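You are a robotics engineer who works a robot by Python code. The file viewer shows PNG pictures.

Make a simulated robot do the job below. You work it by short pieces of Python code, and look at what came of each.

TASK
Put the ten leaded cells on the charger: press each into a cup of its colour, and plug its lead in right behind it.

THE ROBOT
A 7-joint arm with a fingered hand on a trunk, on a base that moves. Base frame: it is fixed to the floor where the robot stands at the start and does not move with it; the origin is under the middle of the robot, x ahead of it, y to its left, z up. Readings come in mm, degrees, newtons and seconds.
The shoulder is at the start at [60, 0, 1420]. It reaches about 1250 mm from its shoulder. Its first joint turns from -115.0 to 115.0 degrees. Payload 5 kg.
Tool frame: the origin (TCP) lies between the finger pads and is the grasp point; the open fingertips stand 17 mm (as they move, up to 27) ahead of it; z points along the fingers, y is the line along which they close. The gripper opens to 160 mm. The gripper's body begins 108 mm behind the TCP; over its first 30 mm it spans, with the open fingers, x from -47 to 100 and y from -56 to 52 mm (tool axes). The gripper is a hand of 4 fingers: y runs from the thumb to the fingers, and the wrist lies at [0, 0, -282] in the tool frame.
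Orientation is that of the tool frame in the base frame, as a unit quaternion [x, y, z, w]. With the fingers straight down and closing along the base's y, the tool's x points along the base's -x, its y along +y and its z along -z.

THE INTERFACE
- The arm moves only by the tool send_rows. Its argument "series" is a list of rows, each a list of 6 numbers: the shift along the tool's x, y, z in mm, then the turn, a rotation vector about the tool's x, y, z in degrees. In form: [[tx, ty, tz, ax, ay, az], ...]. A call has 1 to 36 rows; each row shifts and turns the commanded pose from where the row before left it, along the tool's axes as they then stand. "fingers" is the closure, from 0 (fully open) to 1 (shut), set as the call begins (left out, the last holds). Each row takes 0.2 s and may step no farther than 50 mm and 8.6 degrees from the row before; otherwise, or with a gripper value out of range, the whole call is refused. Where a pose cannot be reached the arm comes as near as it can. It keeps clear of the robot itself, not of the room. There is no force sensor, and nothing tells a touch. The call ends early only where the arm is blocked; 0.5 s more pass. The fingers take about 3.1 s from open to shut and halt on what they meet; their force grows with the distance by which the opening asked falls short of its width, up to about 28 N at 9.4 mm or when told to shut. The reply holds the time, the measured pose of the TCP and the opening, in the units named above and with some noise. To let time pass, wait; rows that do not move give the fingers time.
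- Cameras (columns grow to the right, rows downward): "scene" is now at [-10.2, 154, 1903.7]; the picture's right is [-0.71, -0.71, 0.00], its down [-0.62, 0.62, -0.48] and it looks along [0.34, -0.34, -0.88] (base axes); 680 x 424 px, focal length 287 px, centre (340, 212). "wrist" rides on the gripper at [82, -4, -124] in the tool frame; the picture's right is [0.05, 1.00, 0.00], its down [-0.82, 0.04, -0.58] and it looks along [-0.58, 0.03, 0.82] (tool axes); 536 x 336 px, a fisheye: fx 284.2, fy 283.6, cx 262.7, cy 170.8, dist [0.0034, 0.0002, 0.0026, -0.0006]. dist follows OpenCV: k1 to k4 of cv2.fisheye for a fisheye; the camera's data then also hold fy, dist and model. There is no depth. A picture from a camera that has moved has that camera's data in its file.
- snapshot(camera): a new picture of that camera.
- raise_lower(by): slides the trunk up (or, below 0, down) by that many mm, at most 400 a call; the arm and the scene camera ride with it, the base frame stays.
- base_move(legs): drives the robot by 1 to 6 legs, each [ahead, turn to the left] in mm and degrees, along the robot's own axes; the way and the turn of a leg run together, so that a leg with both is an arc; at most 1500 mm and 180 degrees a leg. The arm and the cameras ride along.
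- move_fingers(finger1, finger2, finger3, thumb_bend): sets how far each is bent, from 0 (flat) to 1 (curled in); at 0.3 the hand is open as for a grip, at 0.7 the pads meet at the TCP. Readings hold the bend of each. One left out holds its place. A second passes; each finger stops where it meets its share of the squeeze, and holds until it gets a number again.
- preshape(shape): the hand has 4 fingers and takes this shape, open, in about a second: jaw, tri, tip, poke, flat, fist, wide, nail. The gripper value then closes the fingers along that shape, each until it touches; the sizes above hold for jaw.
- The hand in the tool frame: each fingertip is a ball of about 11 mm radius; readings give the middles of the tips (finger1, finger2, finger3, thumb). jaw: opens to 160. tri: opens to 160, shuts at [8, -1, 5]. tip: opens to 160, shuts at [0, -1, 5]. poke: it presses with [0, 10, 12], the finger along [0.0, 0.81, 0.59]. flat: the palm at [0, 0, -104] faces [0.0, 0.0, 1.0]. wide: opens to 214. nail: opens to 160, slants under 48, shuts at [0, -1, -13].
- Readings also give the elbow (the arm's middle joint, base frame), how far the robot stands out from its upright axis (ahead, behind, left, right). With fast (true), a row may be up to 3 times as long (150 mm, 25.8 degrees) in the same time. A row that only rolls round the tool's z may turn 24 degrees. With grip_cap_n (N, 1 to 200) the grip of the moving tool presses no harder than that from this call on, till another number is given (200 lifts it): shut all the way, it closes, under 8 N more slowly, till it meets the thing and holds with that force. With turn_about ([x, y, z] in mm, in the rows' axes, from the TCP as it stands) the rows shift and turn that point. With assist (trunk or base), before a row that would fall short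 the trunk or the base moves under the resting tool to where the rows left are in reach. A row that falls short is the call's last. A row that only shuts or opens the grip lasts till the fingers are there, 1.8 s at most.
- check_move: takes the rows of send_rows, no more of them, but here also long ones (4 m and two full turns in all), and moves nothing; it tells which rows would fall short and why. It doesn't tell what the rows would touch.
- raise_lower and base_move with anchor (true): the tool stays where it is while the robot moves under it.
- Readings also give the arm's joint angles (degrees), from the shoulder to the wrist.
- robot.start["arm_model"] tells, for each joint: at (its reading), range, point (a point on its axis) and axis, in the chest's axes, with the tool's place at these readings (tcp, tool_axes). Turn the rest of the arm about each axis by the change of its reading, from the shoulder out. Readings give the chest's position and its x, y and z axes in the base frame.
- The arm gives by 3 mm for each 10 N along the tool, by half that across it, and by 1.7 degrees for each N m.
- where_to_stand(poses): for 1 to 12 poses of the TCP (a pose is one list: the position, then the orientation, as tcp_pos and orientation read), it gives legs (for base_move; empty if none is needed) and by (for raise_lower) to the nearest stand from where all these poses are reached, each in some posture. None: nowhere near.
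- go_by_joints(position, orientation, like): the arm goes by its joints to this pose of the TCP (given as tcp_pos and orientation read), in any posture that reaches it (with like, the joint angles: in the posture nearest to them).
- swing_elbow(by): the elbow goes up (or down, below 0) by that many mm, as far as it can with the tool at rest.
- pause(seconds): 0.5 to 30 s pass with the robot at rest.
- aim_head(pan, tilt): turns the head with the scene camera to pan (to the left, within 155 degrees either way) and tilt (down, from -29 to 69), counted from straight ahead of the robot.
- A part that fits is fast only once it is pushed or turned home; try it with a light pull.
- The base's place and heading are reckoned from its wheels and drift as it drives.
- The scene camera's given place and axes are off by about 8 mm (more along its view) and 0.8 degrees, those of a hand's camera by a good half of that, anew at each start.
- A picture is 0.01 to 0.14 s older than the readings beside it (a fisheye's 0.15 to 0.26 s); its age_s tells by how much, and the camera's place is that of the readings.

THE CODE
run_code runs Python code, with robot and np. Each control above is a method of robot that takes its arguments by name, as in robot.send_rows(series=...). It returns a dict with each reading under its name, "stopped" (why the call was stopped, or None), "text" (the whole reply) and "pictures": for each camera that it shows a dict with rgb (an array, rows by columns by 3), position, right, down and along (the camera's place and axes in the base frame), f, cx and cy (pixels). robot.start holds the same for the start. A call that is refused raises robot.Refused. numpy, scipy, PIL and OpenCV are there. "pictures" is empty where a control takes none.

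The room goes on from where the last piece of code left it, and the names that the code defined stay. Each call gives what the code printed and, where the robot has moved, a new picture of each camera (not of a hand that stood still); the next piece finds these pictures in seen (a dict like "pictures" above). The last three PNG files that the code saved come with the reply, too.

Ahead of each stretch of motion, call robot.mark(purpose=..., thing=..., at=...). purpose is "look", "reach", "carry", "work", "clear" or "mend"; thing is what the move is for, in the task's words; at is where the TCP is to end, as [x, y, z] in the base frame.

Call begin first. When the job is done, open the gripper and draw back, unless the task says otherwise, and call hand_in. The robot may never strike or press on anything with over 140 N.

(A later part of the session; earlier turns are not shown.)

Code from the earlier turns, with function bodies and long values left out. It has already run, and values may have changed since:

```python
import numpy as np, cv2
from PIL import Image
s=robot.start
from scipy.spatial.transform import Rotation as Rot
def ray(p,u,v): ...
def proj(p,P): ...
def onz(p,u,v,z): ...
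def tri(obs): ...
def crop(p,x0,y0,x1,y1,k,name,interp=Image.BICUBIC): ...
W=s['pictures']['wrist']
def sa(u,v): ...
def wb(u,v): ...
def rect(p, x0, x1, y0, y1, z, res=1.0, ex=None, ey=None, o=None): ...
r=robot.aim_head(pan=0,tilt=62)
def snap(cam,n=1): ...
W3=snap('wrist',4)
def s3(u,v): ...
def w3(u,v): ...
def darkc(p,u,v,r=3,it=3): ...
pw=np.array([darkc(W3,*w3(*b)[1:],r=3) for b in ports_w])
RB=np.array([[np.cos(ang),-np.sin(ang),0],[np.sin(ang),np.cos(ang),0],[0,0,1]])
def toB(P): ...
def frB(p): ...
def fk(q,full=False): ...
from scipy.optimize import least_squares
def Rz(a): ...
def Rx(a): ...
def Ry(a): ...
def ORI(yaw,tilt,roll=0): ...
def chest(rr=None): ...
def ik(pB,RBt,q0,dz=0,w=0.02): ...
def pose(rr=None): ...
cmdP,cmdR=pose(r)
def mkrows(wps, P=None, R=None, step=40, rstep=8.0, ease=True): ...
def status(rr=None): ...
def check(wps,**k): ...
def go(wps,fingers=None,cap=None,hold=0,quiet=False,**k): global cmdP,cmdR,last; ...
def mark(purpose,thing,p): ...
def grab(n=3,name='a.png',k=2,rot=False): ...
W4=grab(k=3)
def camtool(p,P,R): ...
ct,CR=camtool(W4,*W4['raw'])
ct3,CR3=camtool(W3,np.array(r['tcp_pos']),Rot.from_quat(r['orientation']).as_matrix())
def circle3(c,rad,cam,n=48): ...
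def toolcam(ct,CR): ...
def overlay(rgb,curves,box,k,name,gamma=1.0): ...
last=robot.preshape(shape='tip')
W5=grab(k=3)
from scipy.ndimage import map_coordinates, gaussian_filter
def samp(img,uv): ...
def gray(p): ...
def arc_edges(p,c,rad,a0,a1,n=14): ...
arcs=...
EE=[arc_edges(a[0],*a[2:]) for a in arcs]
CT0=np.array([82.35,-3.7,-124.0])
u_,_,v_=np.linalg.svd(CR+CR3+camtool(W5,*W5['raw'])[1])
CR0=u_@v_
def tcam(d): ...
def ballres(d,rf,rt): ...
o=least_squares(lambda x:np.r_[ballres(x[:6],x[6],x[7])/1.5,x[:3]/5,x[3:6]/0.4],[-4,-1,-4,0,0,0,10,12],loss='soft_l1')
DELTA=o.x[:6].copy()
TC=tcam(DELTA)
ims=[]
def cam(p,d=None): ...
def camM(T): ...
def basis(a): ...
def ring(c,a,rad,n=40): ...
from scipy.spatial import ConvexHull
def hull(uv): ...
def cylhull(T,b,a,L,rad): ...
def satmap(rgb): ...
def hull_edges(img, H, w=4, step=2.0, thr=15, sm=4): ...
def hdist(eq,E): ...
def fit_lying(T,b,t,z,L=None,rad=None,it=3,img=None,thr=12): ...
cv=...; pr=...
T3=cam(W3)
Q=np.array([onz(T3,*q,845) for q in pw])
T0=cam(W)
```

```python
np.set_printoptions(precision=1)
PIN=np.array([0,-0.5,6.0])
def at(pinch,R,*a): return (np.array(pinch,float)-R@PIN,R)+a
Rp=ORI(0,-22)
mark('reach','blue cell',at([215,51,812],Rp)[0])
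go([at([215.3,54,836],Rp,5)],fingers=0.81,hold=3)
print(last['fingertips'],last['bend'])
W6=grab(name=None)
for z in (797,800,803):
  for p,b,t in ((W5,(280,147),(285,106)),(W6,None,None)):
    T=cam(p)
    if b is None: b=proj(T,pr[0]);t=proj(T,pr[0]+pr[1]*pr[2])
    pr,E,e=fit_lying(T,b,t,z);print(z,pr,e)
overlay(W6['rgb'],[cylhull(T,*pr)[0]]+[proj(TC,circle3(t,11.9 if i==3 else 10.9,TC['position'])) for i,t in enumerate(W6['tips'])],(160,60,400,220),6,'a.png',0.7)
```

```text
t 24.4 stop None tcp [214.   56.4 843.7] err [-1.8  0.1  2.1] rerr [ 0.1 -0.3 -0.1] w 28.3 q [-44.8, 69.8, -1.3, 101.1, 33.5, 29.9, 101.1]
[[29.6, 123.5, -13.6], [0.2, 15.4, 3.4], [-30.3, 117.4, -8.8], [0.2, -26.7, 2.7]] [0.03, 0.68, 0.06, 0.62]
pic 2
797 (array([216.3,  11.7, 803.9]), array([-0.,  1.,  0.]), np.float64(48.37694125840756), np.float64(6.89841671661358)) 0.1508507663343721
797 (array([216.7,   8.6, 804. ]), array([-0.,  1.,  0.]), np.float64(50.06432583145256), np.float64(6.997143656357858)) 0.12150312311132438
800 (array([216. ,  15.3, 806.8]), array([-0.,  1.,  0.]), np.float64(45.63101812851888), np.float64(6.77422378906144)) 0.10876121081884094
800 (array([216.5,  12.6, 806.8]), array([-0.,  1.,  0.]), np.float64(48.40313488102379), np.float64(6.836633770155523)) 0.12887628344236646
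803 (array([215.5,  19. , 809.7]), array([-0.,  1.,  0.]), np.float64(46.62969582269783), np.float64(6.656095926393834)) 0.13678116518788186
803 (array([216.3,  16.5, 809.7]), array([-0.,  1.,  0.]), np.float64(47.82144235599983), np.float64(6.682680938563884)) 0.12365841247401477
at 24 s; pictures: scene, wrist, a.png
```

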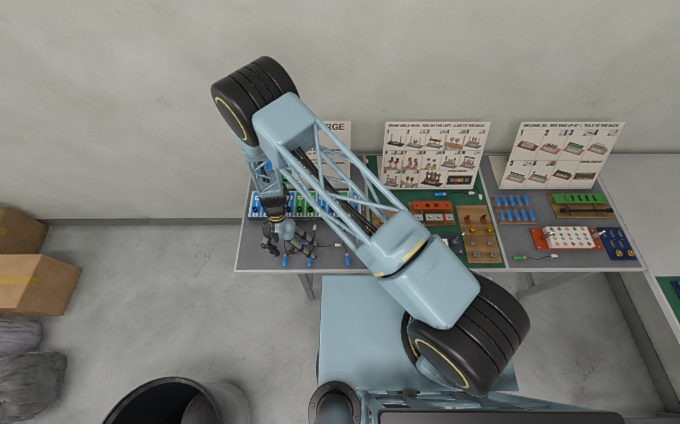

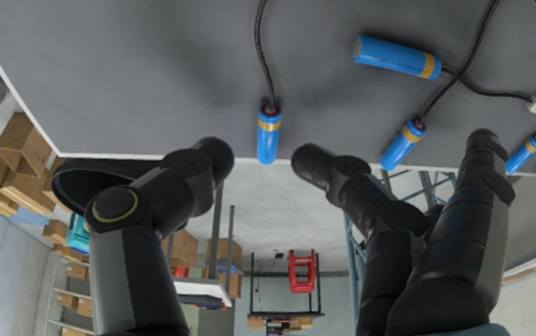

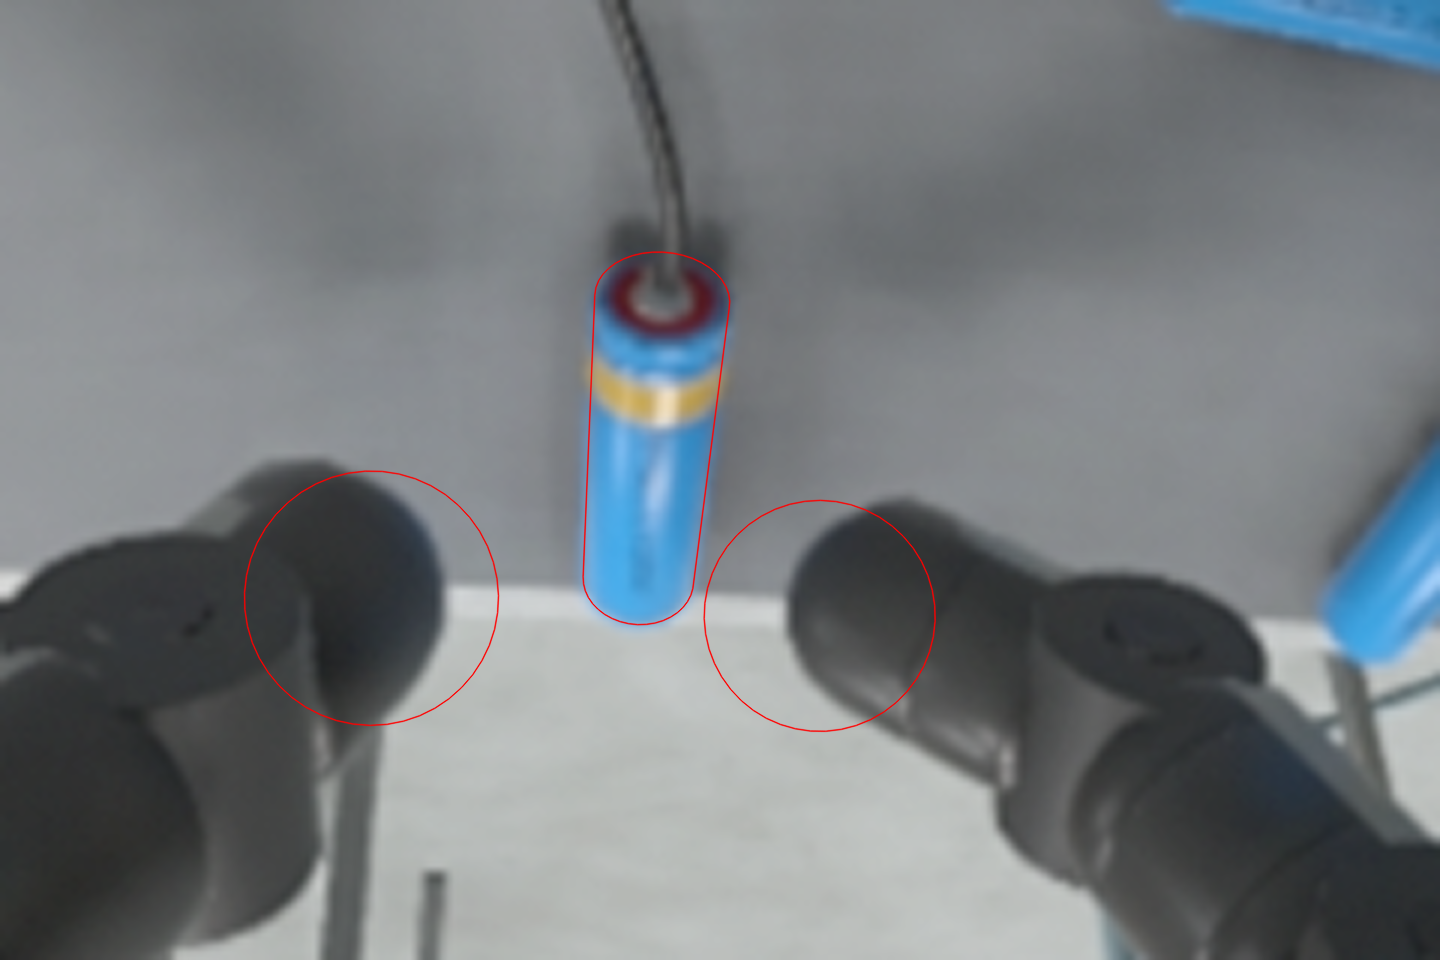

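```python
def cpose(p):
    M=np.array([p['right'],p['down'],p['along']]).T;u_,_,v_=np.linalg.svd(M);M=u_@v_
    R=M@CR0.T;return toB(p['position']-R@CT0),RB.T@R
np.set_printoptions(precision=2)
for p in (W3,W4,W5,W6):
    P,R=cpose(p)
    if 'tcp' in p: print(P,P-p['tcp'][0],Rot.from_matrix(R@p['tcp'][1].T).as_rotvec(degrees=True))
def track(p,q,pts,zs,win=21):
    Tp,Tq=cam(p),cam(q)
    X=np.array([onz(Tp,*a,z) for a,z in zip(pts,zs)]);pred=proj(Tq,X)
    a=cv2.cvtColor(p['rgb'],cv2.COLOR_RGB2GRAY);b=cv2.cvtColor(q['rgb'],cv2.COLOR_RGB2GRAY)
    b=np.clip(b*(a.mean()/b.mean()),0,255).astype(np.uint8)
    n,st,er=cv2.calcOpticalFlowPyrLK(a,b,np.float32(pts),np.float32(pred),winSize=(win,win),maxLevel=1,flags=cv2.OPTFLOW_USE_INITIAL_FLOW)
    return n,n-pred
pts=[(302,255),(280,254),(50,125),(256,319),(200,290),(410,72),(285,106),(403,119),(358,60)];zs=[300,0,300,300,800,812,807,807,812]
for q in (W4,W6):
    n,d=track(W5,q,pts,zs);print(d.T)
    if q is W6:
        for i in range(5,9): print(tri([(cam(W5),*pts[i]),(cam(W6),*n[i])]))
x=robot.pause(seconds=0.5);last=x;status();print(x['fingertips'],x['bend'])
p=snap('wrist');print(cpose(p)[0],cpose(W6)[0]);print(track(W6,p,pts[:2],zs[:2])[1])
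```

```text
[202.35  86.84 877.59] [ 0.66  0.03 -0.01] [ 0.03 -0.06  0.09]
[201.99  86.93 877.05] [ 0.62  0.07 -0.05] [-0.01  0.09 -0.02]
[216.3   53.93 842.39] [ 2.25 -2.47 -1.31] [-0.02  0.07  0.07]
[[-3.77 -3.6  -2.96 -3.96 -3.74 -0.64 -0.41 -1.79 -0.26]
 [-0.33 -0.3  -1.51 -0.39 -0.6   1.2   0.21  0.86  1.36]]
[[  0.69   0.64 -10.43   0.     3.51   0.19  -0.02  -0.88  -0.32]
 [ -0.55   0.54   6.6    1.98  -1.01   1.     4.3    3.28   5.67]]
(array([299.28, 113.64, 810.86]), [0.3, 0.3])
(array([214.44,  71.62, 815.85]), [1.3, 1.3])
(array([314.9 ,  64.24, 810.34]), [1.2, 1.2])
(array([277.34,  87.03, 765.62]), [0.6, 0.6])
t 24.9 stop None tcp [214.05  56.4  843.7 ] err [-1.75  0.15  2.14] rerr [ 0.12 -0.26 -0.06] w 29.5 q [-44.8, 69.8, -1.3, 101.1, 33.5, 29.9, 101.1]
[[29.9, 122.4, -11.8], [-0.1, 26.8, 6.6], [-30.3, 116.6, -8.2], [0.3, -27.8, 4.0]] [0.03, 0.62, 0.07, 0.62]
[216.31  53.92 842.39] [216.3   53.93 842.39]
[[ 0.08 -0.02]
 [ 0.01  0.01]]
at 25 s; pictures: scene, wrist
```

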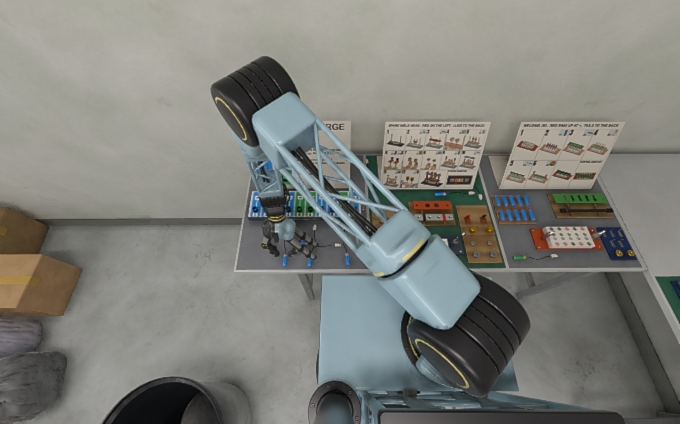

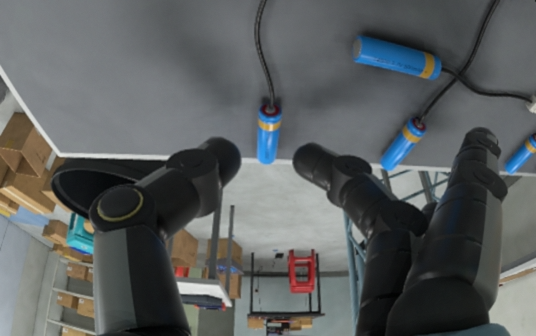

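```python
np.set_printoptions(precision=1)
go([at([215.7,49,812],Rp,8)],hold=1)
print(last['fingertips'],last['bend'])
W7=grab(name=None);print(cpose(W7)[0]-cmdP)
def tipcurves(tips): return [proj(TC,circle3(t,11.9 if i==3 else 10.9,TC['position'])) for i,t in enumerate(tips)]
def camcmd(p,P=None,R=None):
    P=cmdP if P is None else P;R=cmdR if R is None else R
    T=toolcam(P+R@TC['position'],R@camM(TC));T['rgb']=p['rgb'];return T
T=camcmd(W7)
for z in (794,797,800,803):
    b=proj(T,[216,12,804]);t=proj(T,[216,61,804])
    pr,E,e=fit_lying(T,b,t,z);print(z,pr,e)
overlay(W7['rgb'],[cylhull(T,*pr)[0]]+tipcurves(W7['tips']),(160,90,400,250),6,'a.png',0.7)
```

```text
t 26.3 stop None tcp [215.2  51.2 819.9] err [-1.  -0.1  2.3] rerr [ 0.2  0.2 -0.1] w 30.2 q [-44.3, 72.1, -0.5, 100.1, 33.9, 28.2, 100.2]
[[29.9, 122.4, -11.8], [0.4, 25.6, 6.2], [-29.7, 125.3, -14.9], [-0.4, -27.2, 2.7]] [0.03, 0.62, 0.01, 0.62]
pic 3
[ 0.5 -0.9  2.4]
794 (array([216.1,   8.2, 801.1]), array([-0.,  1.,  0.]), np.float64(53.2901409282875), np.float64(7.119302327197337)) 0.14288880234599333
797 (array([215.9,  12.9, 803.9]), array([-0.,  1.,  0.]), np.float64(51.927647687650186), np.float64(6.928783948558445)) 0.17686434861893474
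800 (array([215.7,  17.6, 806.7]), array([-0.,  1.,  0.]), np.float64(50.44565272595625), np.float64(6.739126916619218)) 0.18907445606751594
803 (array([215.5,  22.2, 809.5]), array([-0.,  1.,  0.]), np.float64(49.00869747345441), np.float64(6.546061056964096)) 0.19981321329166235
at 26 s; pictures: scene, wrist, a.png
```

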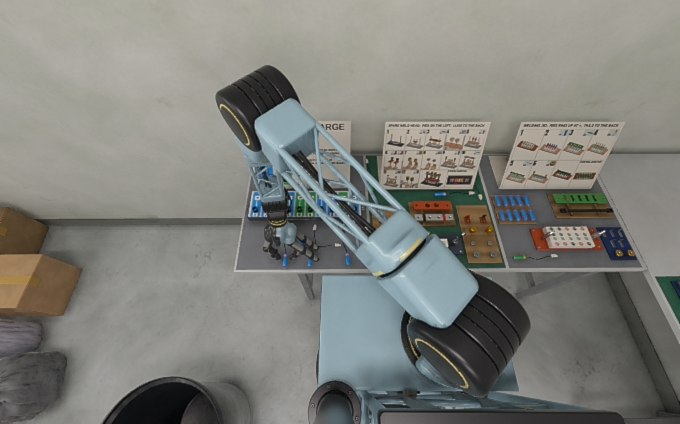

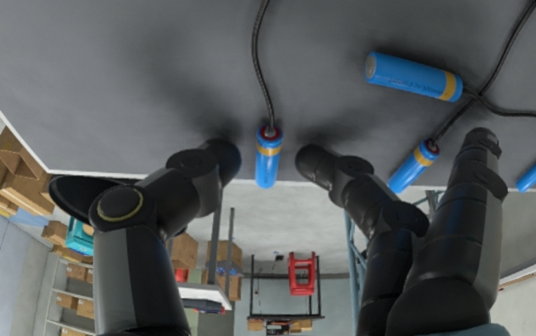

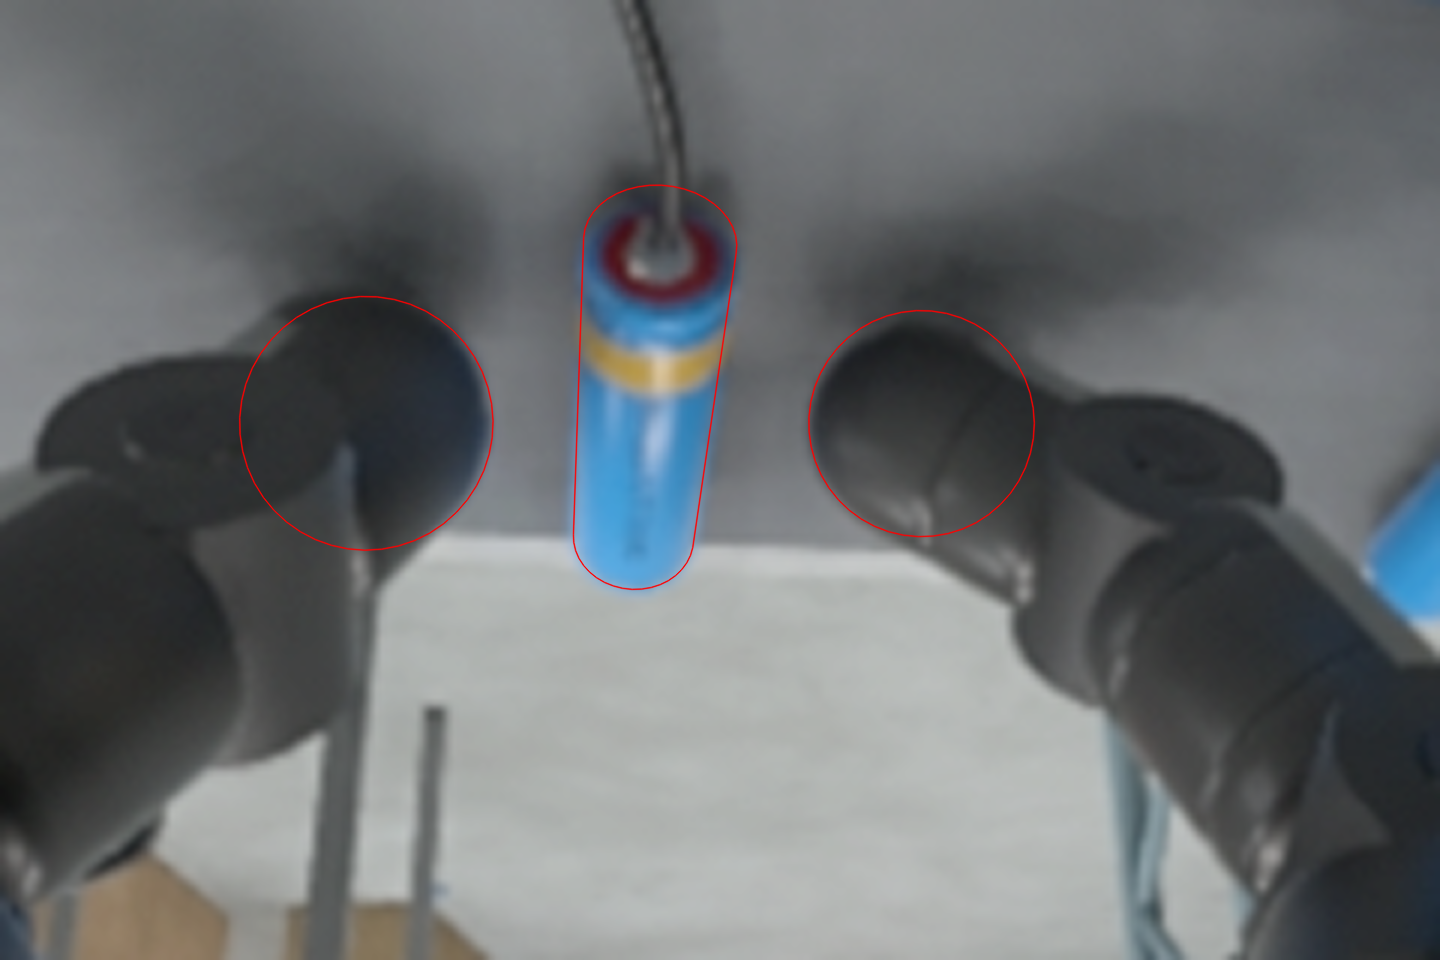

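```python
go([at([216,49,807.5],Rp,8)],hold=1)
print(last['fingertips'],last['bend'])
W8=grab(name=None);print(cpose(W8)[0]-cmdP)
go([],fingers=1.0,hold=1)
print(last['fingertips'],last['bend'])
W9=grab(name=None);print(cpose(W9)[0]-cmdP)
Image.fromarray(np.vstack([overlay(p['rgb'],tipcurves(p['tips']),(160,110,400,220),6,None,0.7) for p in (W8,W9)])).save('a.png')
```

```text
t 26.9 stop None tcp [214.8  51.6 820.6] err [-1.7  0.4  7.5] rerr [ 0.2  0.5 -0. ] w 30.1 q [-44.1, 72.2, -0.3, 99.9, 34.0, 28.2, 100.0]
[[29.9, 122.4, -11.8], [0.4, 25.6, 6.2], [-29.7, 125.3, -14.9], [-0.4, -27.2, 2.7]] [0.03, 0.62, 0.01, 0.63]
pic 4
[-1.5 -1.3  6.9]
t 27.6 stop None tcp [211.5  51.5 819.7] err [-5.   0.3  6.6] rerr [0.1 0.7 0.1] w 23.8 q [-44.0, 72.2, -0.1, 99.9, 34.1, 28.1, 99.9]
[[30.2, 124.0, -14.7], [0.1, 20.4, 6.1], [-29.7, 125.3, -14.9], [0.0, -23.9, 3.6]] [0.02, 0.65, 0.01, 0.64]
pic 5
[-3.8 -0.3  6.5]
at 28 s; pictures: scene, wrist, a.png
```

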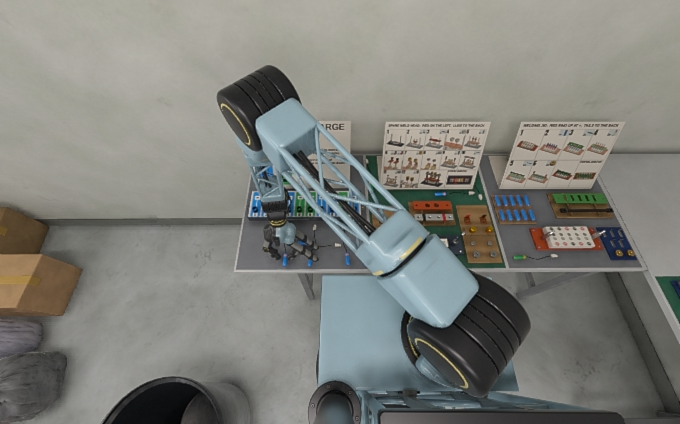

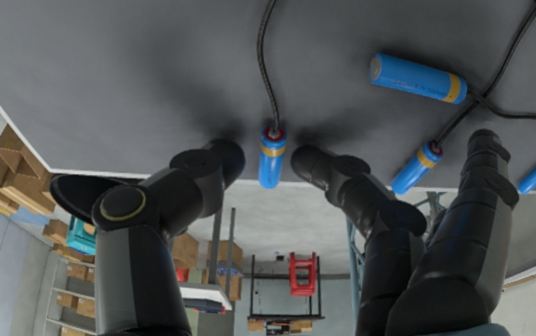

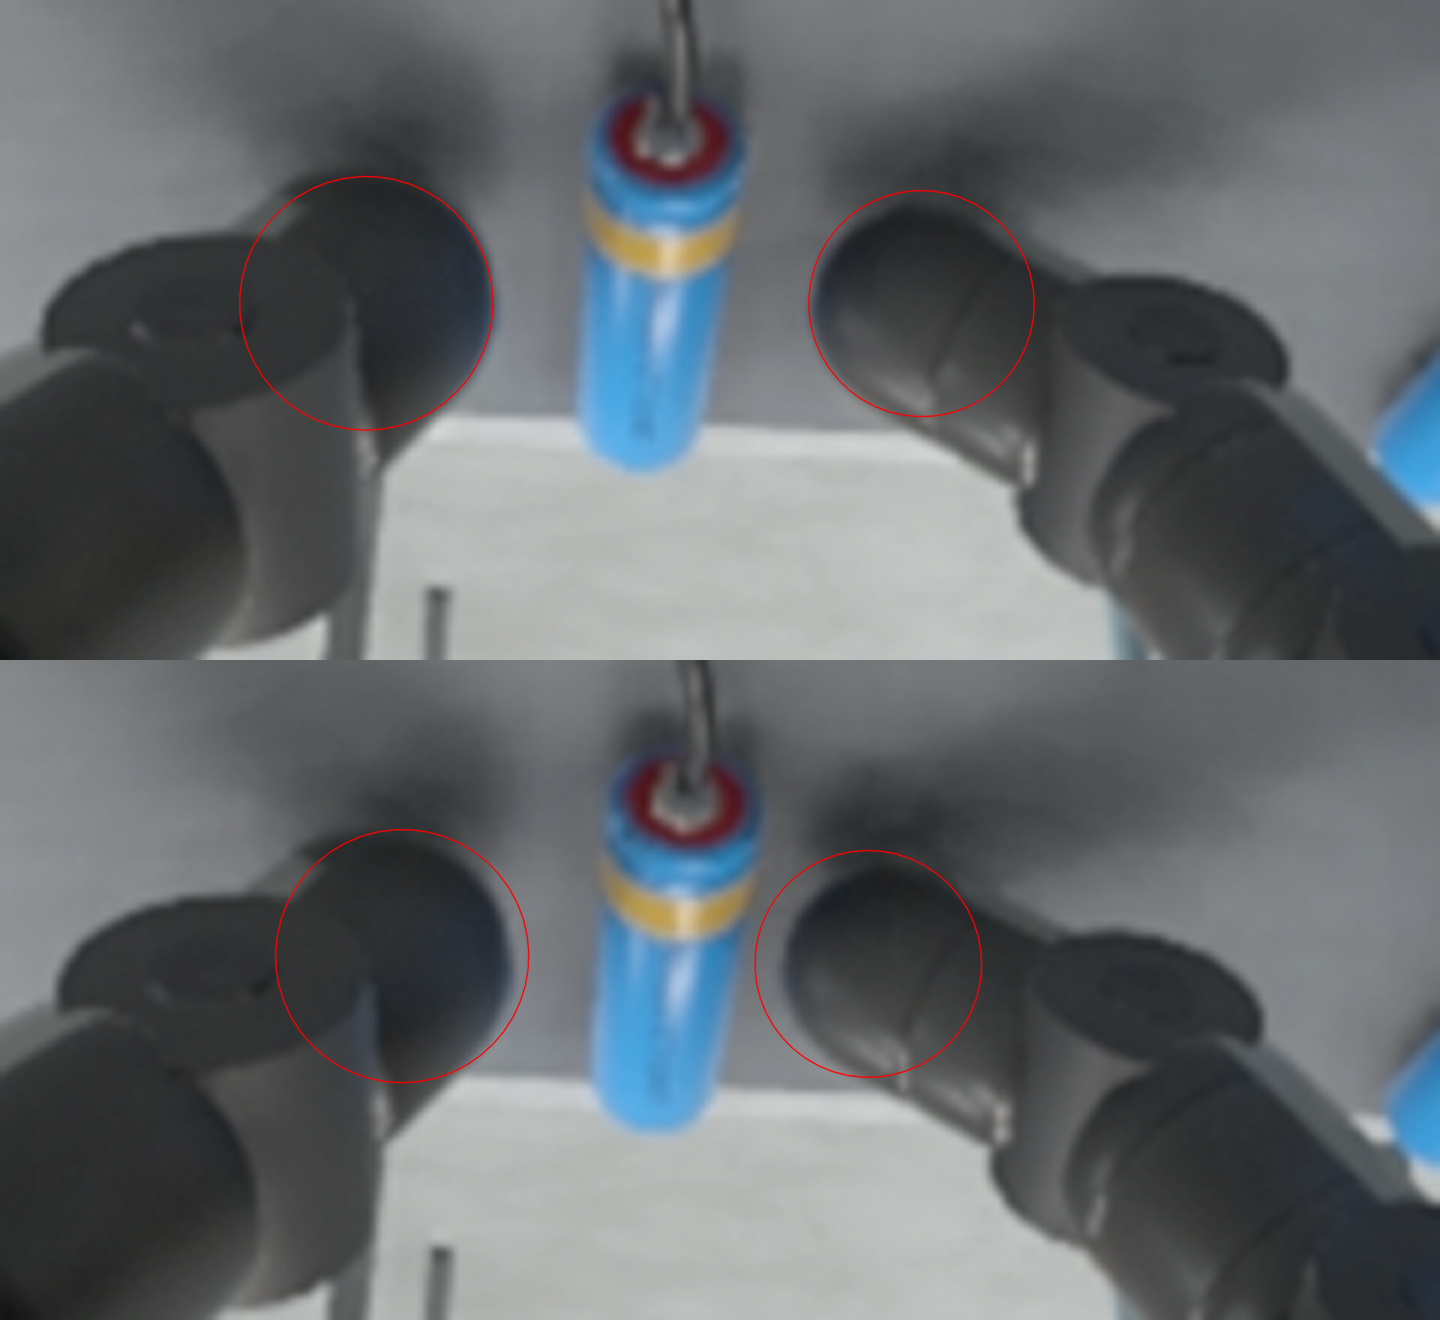

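```python
go([at([216,54.5,814],Rp,4)],fingers=0.85,hold=1)
print(last['fingertips'],last['bend'])
go([],fingers=1.0,hold=1)
print(last['fingertips'],last['bend'])
W9=grab(name=None);print(cpose(W9)[0]-cmdP)
overlay(W9['rgb'],tipcurves(W9['tips']),(160,110,400,220),6,'a.png',0.7);
```

```text
t 28.9 stop None tcp [215.4  56.8 820.3] err [-1.1  0.1  0.7] rerr [ 0.1 -0.2 -0.2] w 22.2 q [-44.5, 72.1, -1.0, 99.5, 33.7, 29.1, 100.5]
[[30.5, 124.6, -15.0], [-0.2, 22.7, 7.0], [-29.7, 125.3, -14.9], [0.8, -24.9, 4.9]] [0.02, 0.64, 0.01, 0.64]
t 30.2 stop None tcp [215.3  56.7 820.4] err [-1.2 -0.   0.8] rerr [ 0.1 -0.2 -0.2] w 2.9 q [-44.5, 72.1, -1.0, 99.5, 33.7, 29.1, 100.6]
[[30.0, 119.3, -11.2], [0.3, 13.0, 6.3], [-29.7, 120.6, -10.6], [-0.3, -15.2, 4.0]] [0.06, 0.69, 0.06, 0.69]
pic 6
[-0.1 -0.7  1.1]
at 30 s; pictures: scene, wrist, a.png
```

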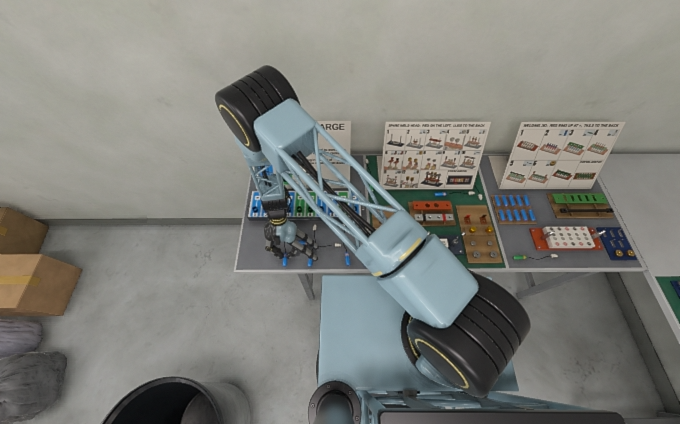

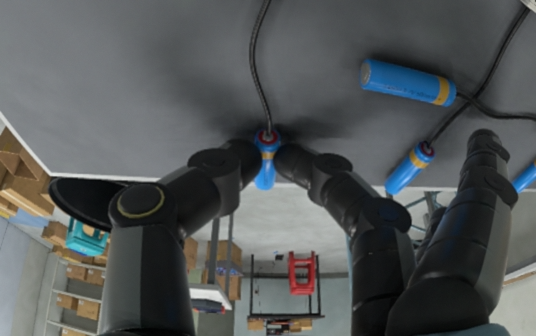

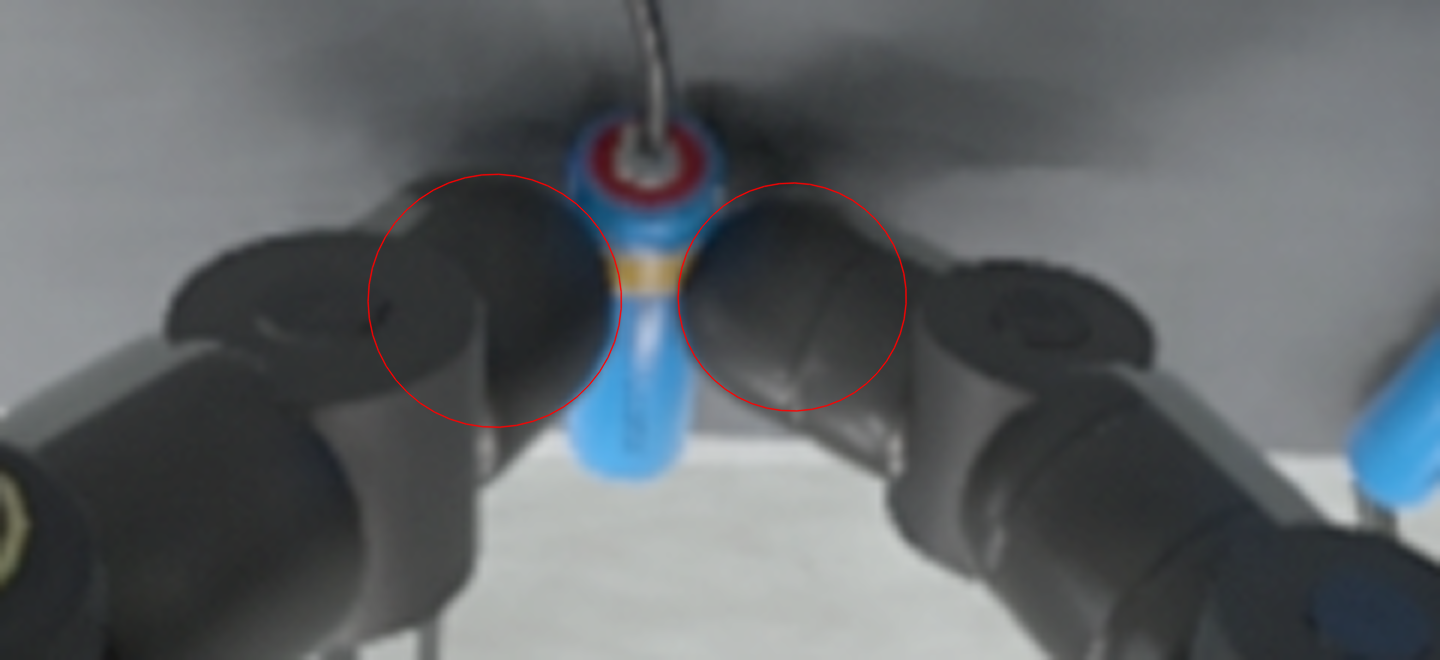

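```python
mark('carry','blue cell',cmdP+[0,0,16])
go([(cmdP+[0,0,16],cmdR,6)])
print(last['fingertips'],last['bend'])
W10=grab(name=None);print(cpose(W10)[0]-cmdP)
overlay(W10['rgb'],tipcurves(W10['tips']),(160,90,400,220),6,'a.png',0.7);
```

```text
t 31.3 stop None tcp [214.5  56.  834.6] err [-2.  -0.7 -1. ] rerr [ 0.1 -0.2 -0.2] w 0.0 q [-44.7, 70.5, -1.3, 100.6, 33.6, 29.6, 100.8]
[[29.9, 115.8, -7.2], [-0.1, 7.9, 5.0], [-30.3, 115.7, -6.8], [0.7, -11.2, 1.6]] [0.09, 0.71, 0.1, 0.71]
pic 7
[-0.1 -1.8 -0.3]
at 31 s; pictures: scene, wrist, a.png
```

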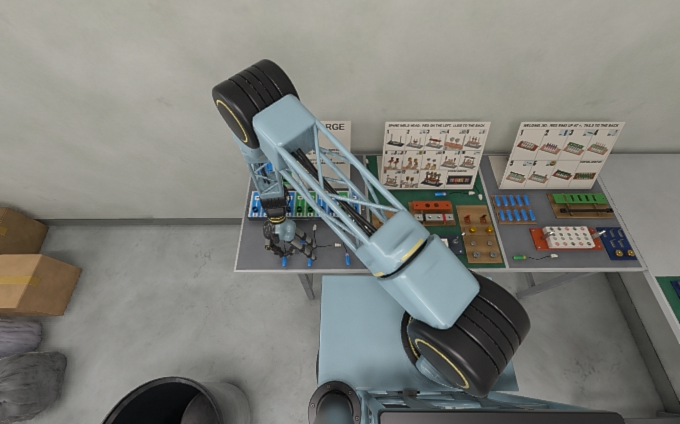

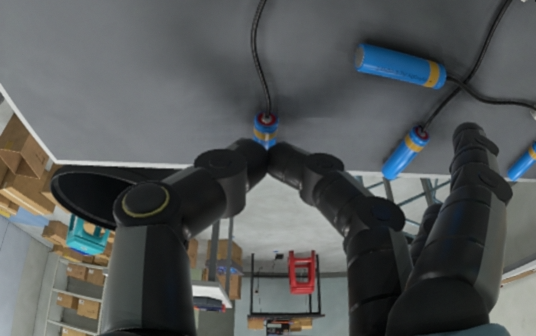

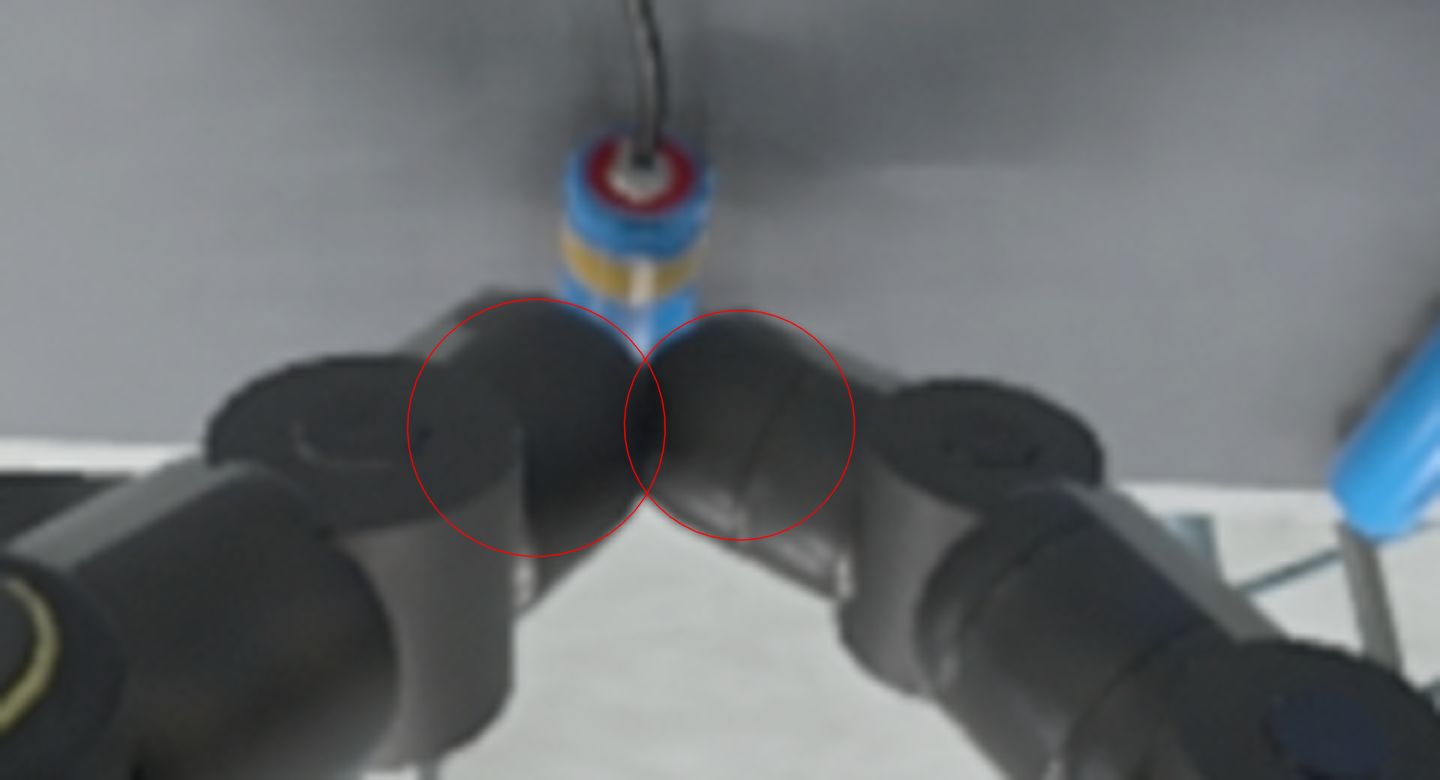

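```python
Rv=ORI(0,0)
mark('mend','blue cell',[216,52,856])
go([([216,52,856],Rv)],fingers=0.7)
last=robot.preshape(shape='nail');print(last['fingertips'],last['bend'])
mark('reach','blue cell',[216,52,815])
go([([216.5,52,835],Rv,2.2)],fingers=0.85,hold=4)
go([([216.5,52,815],Rv,8)])
print(last['fingertips'],last['bend'])
W11=grab(name=None);print(cpose(W11)[0]-cmdP)
T=camcmd(W11)
for z in (794,797,800,803):
    b=proj(T,[216,12,804]);t=proj(T,[216,61,804])
    pr,E,e=fit_lying(T,b,t,z);print(z,pr,e)
overlay(W11['rgb'],[cylhull(T,*pr)[0]]+tipcurves(W11['tips']),(160,90,400,250),6,'a.png',0.7);
```

```text
t 32.4 stop None tcp [214.6  53.7 857.1] err [-1.4  1.7  1.1] rerr [-0.1  0.4 -0. ] w 48.2 q [-52.3, 64.3, -0.7, 114.4, 38.5, 1.4, 102.5]
[[30.1, 124.4, -14.2], [0.3, 88.6, 6.8], [-29.5, 123.2, -15.1], [0.1, -88.0, 6.8]] [0.02, 0.3, 0.02, 0.32]
t 36.6 stop None tcp [216.1  51.8 834.4] err [-0.4 -0.2 -0.6] rerr [-0.1  0.2 -0. ] w 24.3 q [-51.7, 66.8, 0.0, 112.9, 38.5, 0.3, 102.1]
t 37.8 stop None tcp [215.6  52.7 815.8] err [-0.9  0.7  0.8] rerr [-0.1  0.2 -0. ] w 24.3 q [-51.1, 69.0, 0.6, 111.3, 38.5, -0.6, 101.7]
[[29.6, 122.5, -11.7], [0.0, 21.2, -11.8], [-29.9, 122.6, -13.4], [-0.6, -25.0, -13.3]] [0.03, 0.7, 0.02, 0.54]
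pic 8
[ 0.6 -1.   0.3]
794 (array([213.6,  10.3, 801.1]), array([0., 1., 0.]), np.float64(49.54408317917376), np.float64(7.133402142245304)) 0.17783691887240138
797 (array([213.5,  12.9, 804. ]), array([0., 1., 0.]), np.float64(48.6556727989633), np.float64(6.9940372292860795)) 0.19260399788493032
800 (array([213.5,  15.5, 806.9]), array([0., 1., 0.]), np.float64(47.620162271484666), np.float64(6.8501617459293955)) 0.1699765537709368
803 (array([213.4,  18.1, 809.7]), array([0., 1., 0.]), np.float64(46.694428532972516), np.float64(6.715535669858807)) 0.19325647722342865
at 38 s; pictures: scene, wrist, a.png
```

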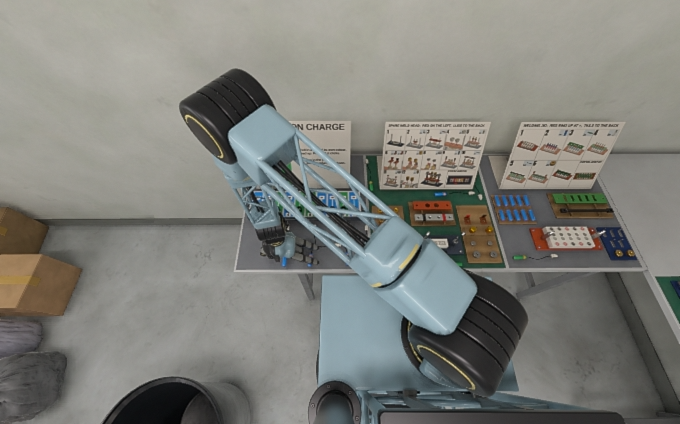

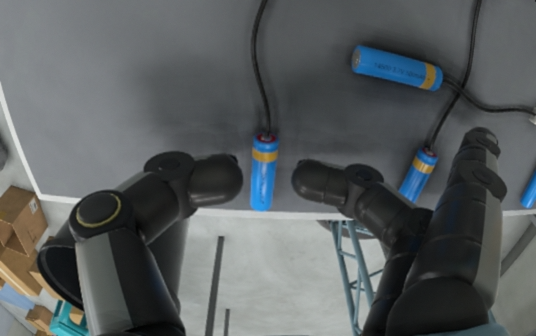

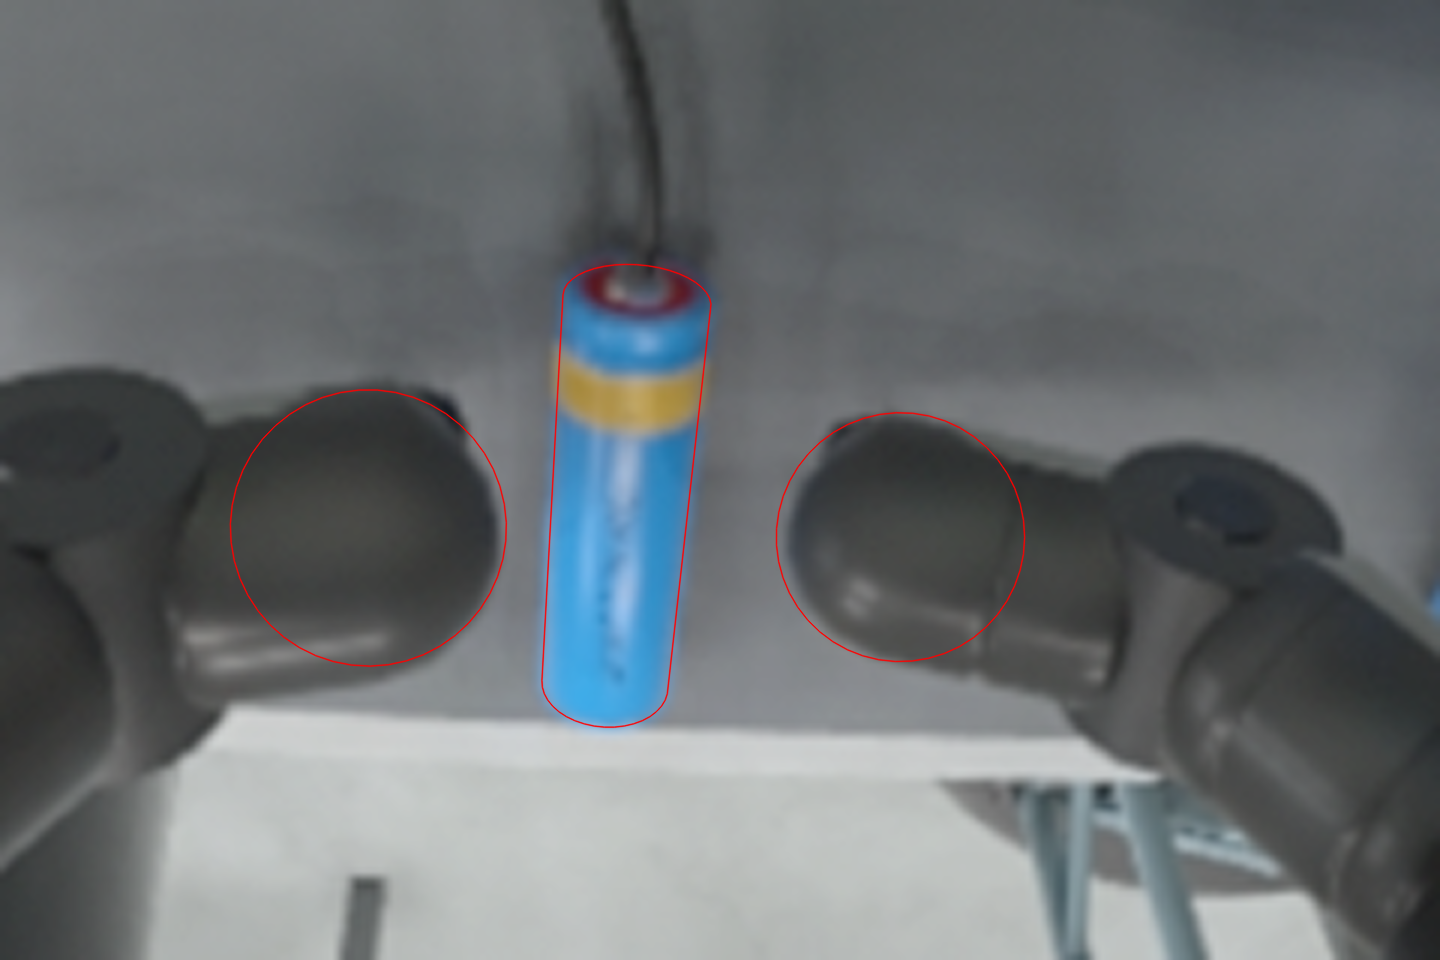

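```python
go([([214.4,51.5,799],Rv,6)])
print(last['fingertips'],last['bend'])
W12=grab(name=None);print(cpose(W12)[0]-cmdP)
T=camcmd(W12)
for z in (794,797,800):
    b=proj(T,[214,13,804]);t=proj(T,[214,62,804])
    pr,E,e=fit_lying(T,b,t,z);print(z,pr,e)
overlay(W12['rgb'],tipcurves(W12['tips']),(160,90,520,250),4,'a.png',0.7);
```

```text
t 38.9 stop None tcp [214.1  50.6 798.7] err [-0.3 -0.9 -0.3] rerr [-0.1  0.2 -0. ] w 24.3 q [-51.0, 70.9, 0.9, 109.8, 38.6, -1.1, 101.6]
[[29.6, 122.5, -11.7], [0.0, 21.2, -11.8], [-29.9, 122.6, -13.4], [-0.6, -25.0, -13.3]] [0.03, 0.7, 0.02, 0.54]
pic 9
[ 0.6 -0.4  0.7]
794 (array([213.3,   9.4, 801.2]), array([0., 1., 0.]), np.float64(49.672959398106705), np.float64(7.193839039396989)) 0.10959466829359599
797 (array([213.2,  12.3, 804. ]), array([0., 1., 0.]), np.float64(48.56668934873347), np.float64(7.034057296298123)) 0.12038141470068808
800 (array([213. ,  15.2, 806.9]), array([0., 1., 0.]), np.float64(47.472989316385004), np.float64(6.874301507256213)) 0.11584672926483108
at 39 s; pictures: scene, wrist, a.png
```

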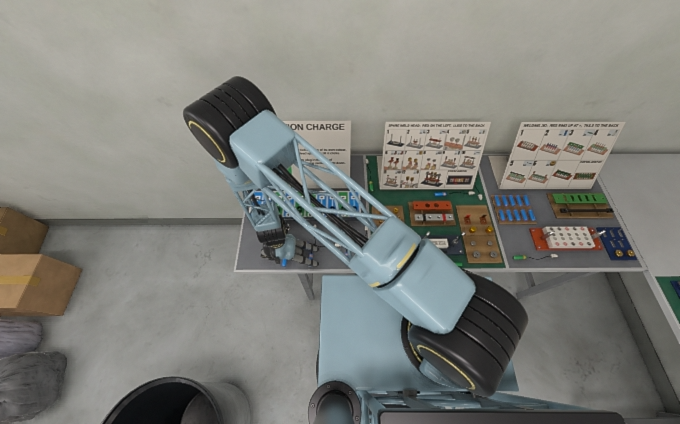

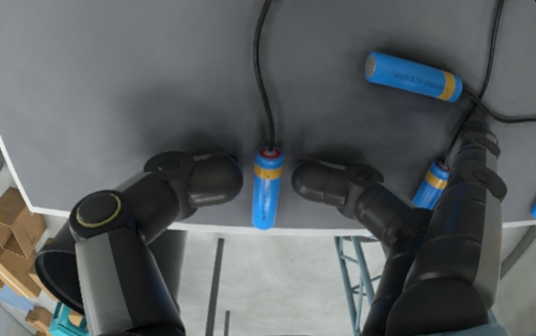

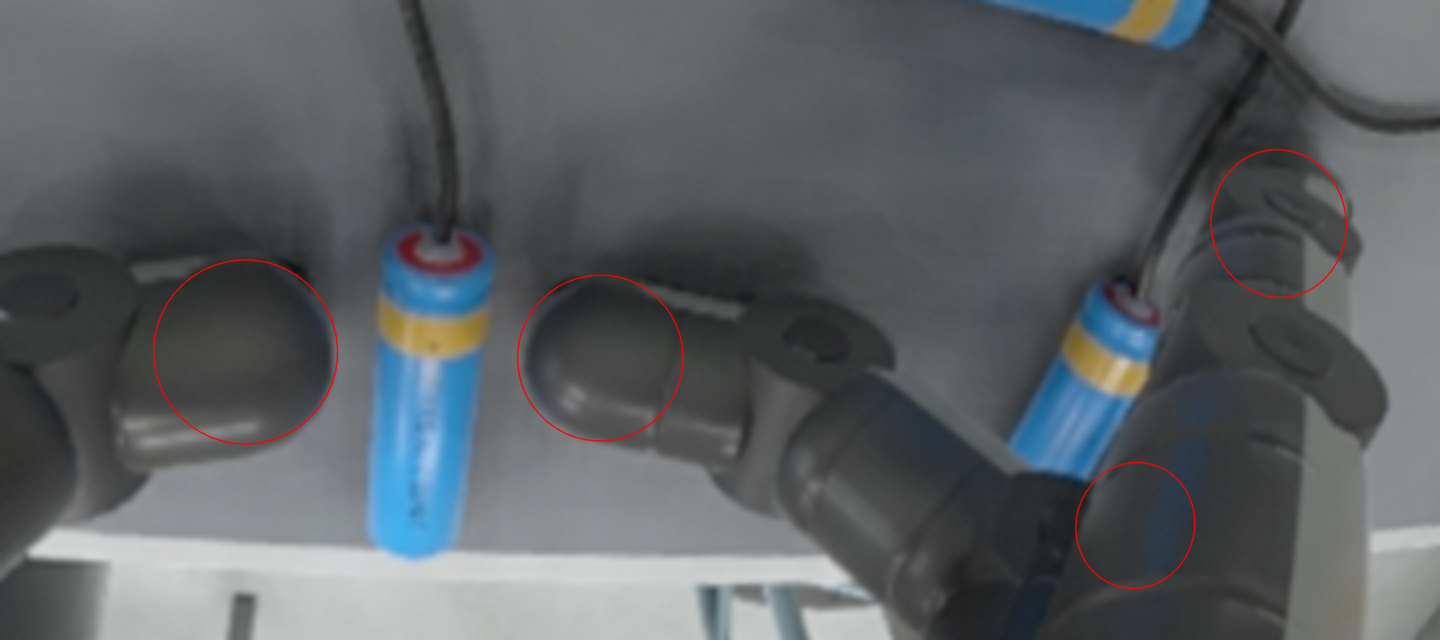

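```python
go([([214.2,51.0,796],Rv,6)])
print(last['fingertips'],last['bend'])
W13=grab(name=None);print(cpose(W13)[0]-cmdP)
T=camcmd(W13)
b=proj(T,[214,13,804]);t=proj(T,[214,62,804])
pr,E,e=fit_lying(T,b,t,797);print(pr,e)
go([],fingers=1.0,cap=5,hold=1)
print(last['fingertips'],last['bend'])
W14=grab(name=None);print(cpose(W14)[0]-cmdP)
Image.fromarray(np.vstack([overlay(p['rgb'],tipcurves(p['tips']),(160,130,400,240),6,None,0.7) for p in (W13,W14)])).save('a.png')
```

```text
t 39.6 stop None tcp [213.9  52.  797.3] err [-0.3  1.   1.3] rerr [-0.1  0.1 -0. ] w 25.2 q [-51.1, 71.1, 0.8, 109.7, 38.7, -1.1, 101.6]
[[29.6, 122.5, -11.7], [0.0, 21.2, -11.8], [-29.9, 122.6, -13.4], [-0.6, -25.0, -13.3]] [0.03, 0.7, 0.02, 0.54]
pic 10
[ 0.7 -1.   2.9]
(array([213.1,  13.9, 803.9]), array([0., 1., 0.]), np.float64(47.81961849135715), np.float64(6.9205053135174195)) 0.10472889747467207
t 40.3 stop None tcp [213.6  50.8 797.4] err [-0.6 -0.2  1.4] rerr [0.  0.4 0.1] w 15.8 q [-50.9, 71.1, 1.0, 109.7, 38.6, -1.2, 101.5]
[[29.7, 125.2, -15.5], [-0.5, 15.9, -12.2], [-29.9, 122.6, -13.4], [0.4, -19.5, -13.7]] [0.01, 0.72, 0.02, 0.57]
pic 11
[-1.1  0.1  1.9]
at 40 s; pictures: scene, wrist, a.png
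```

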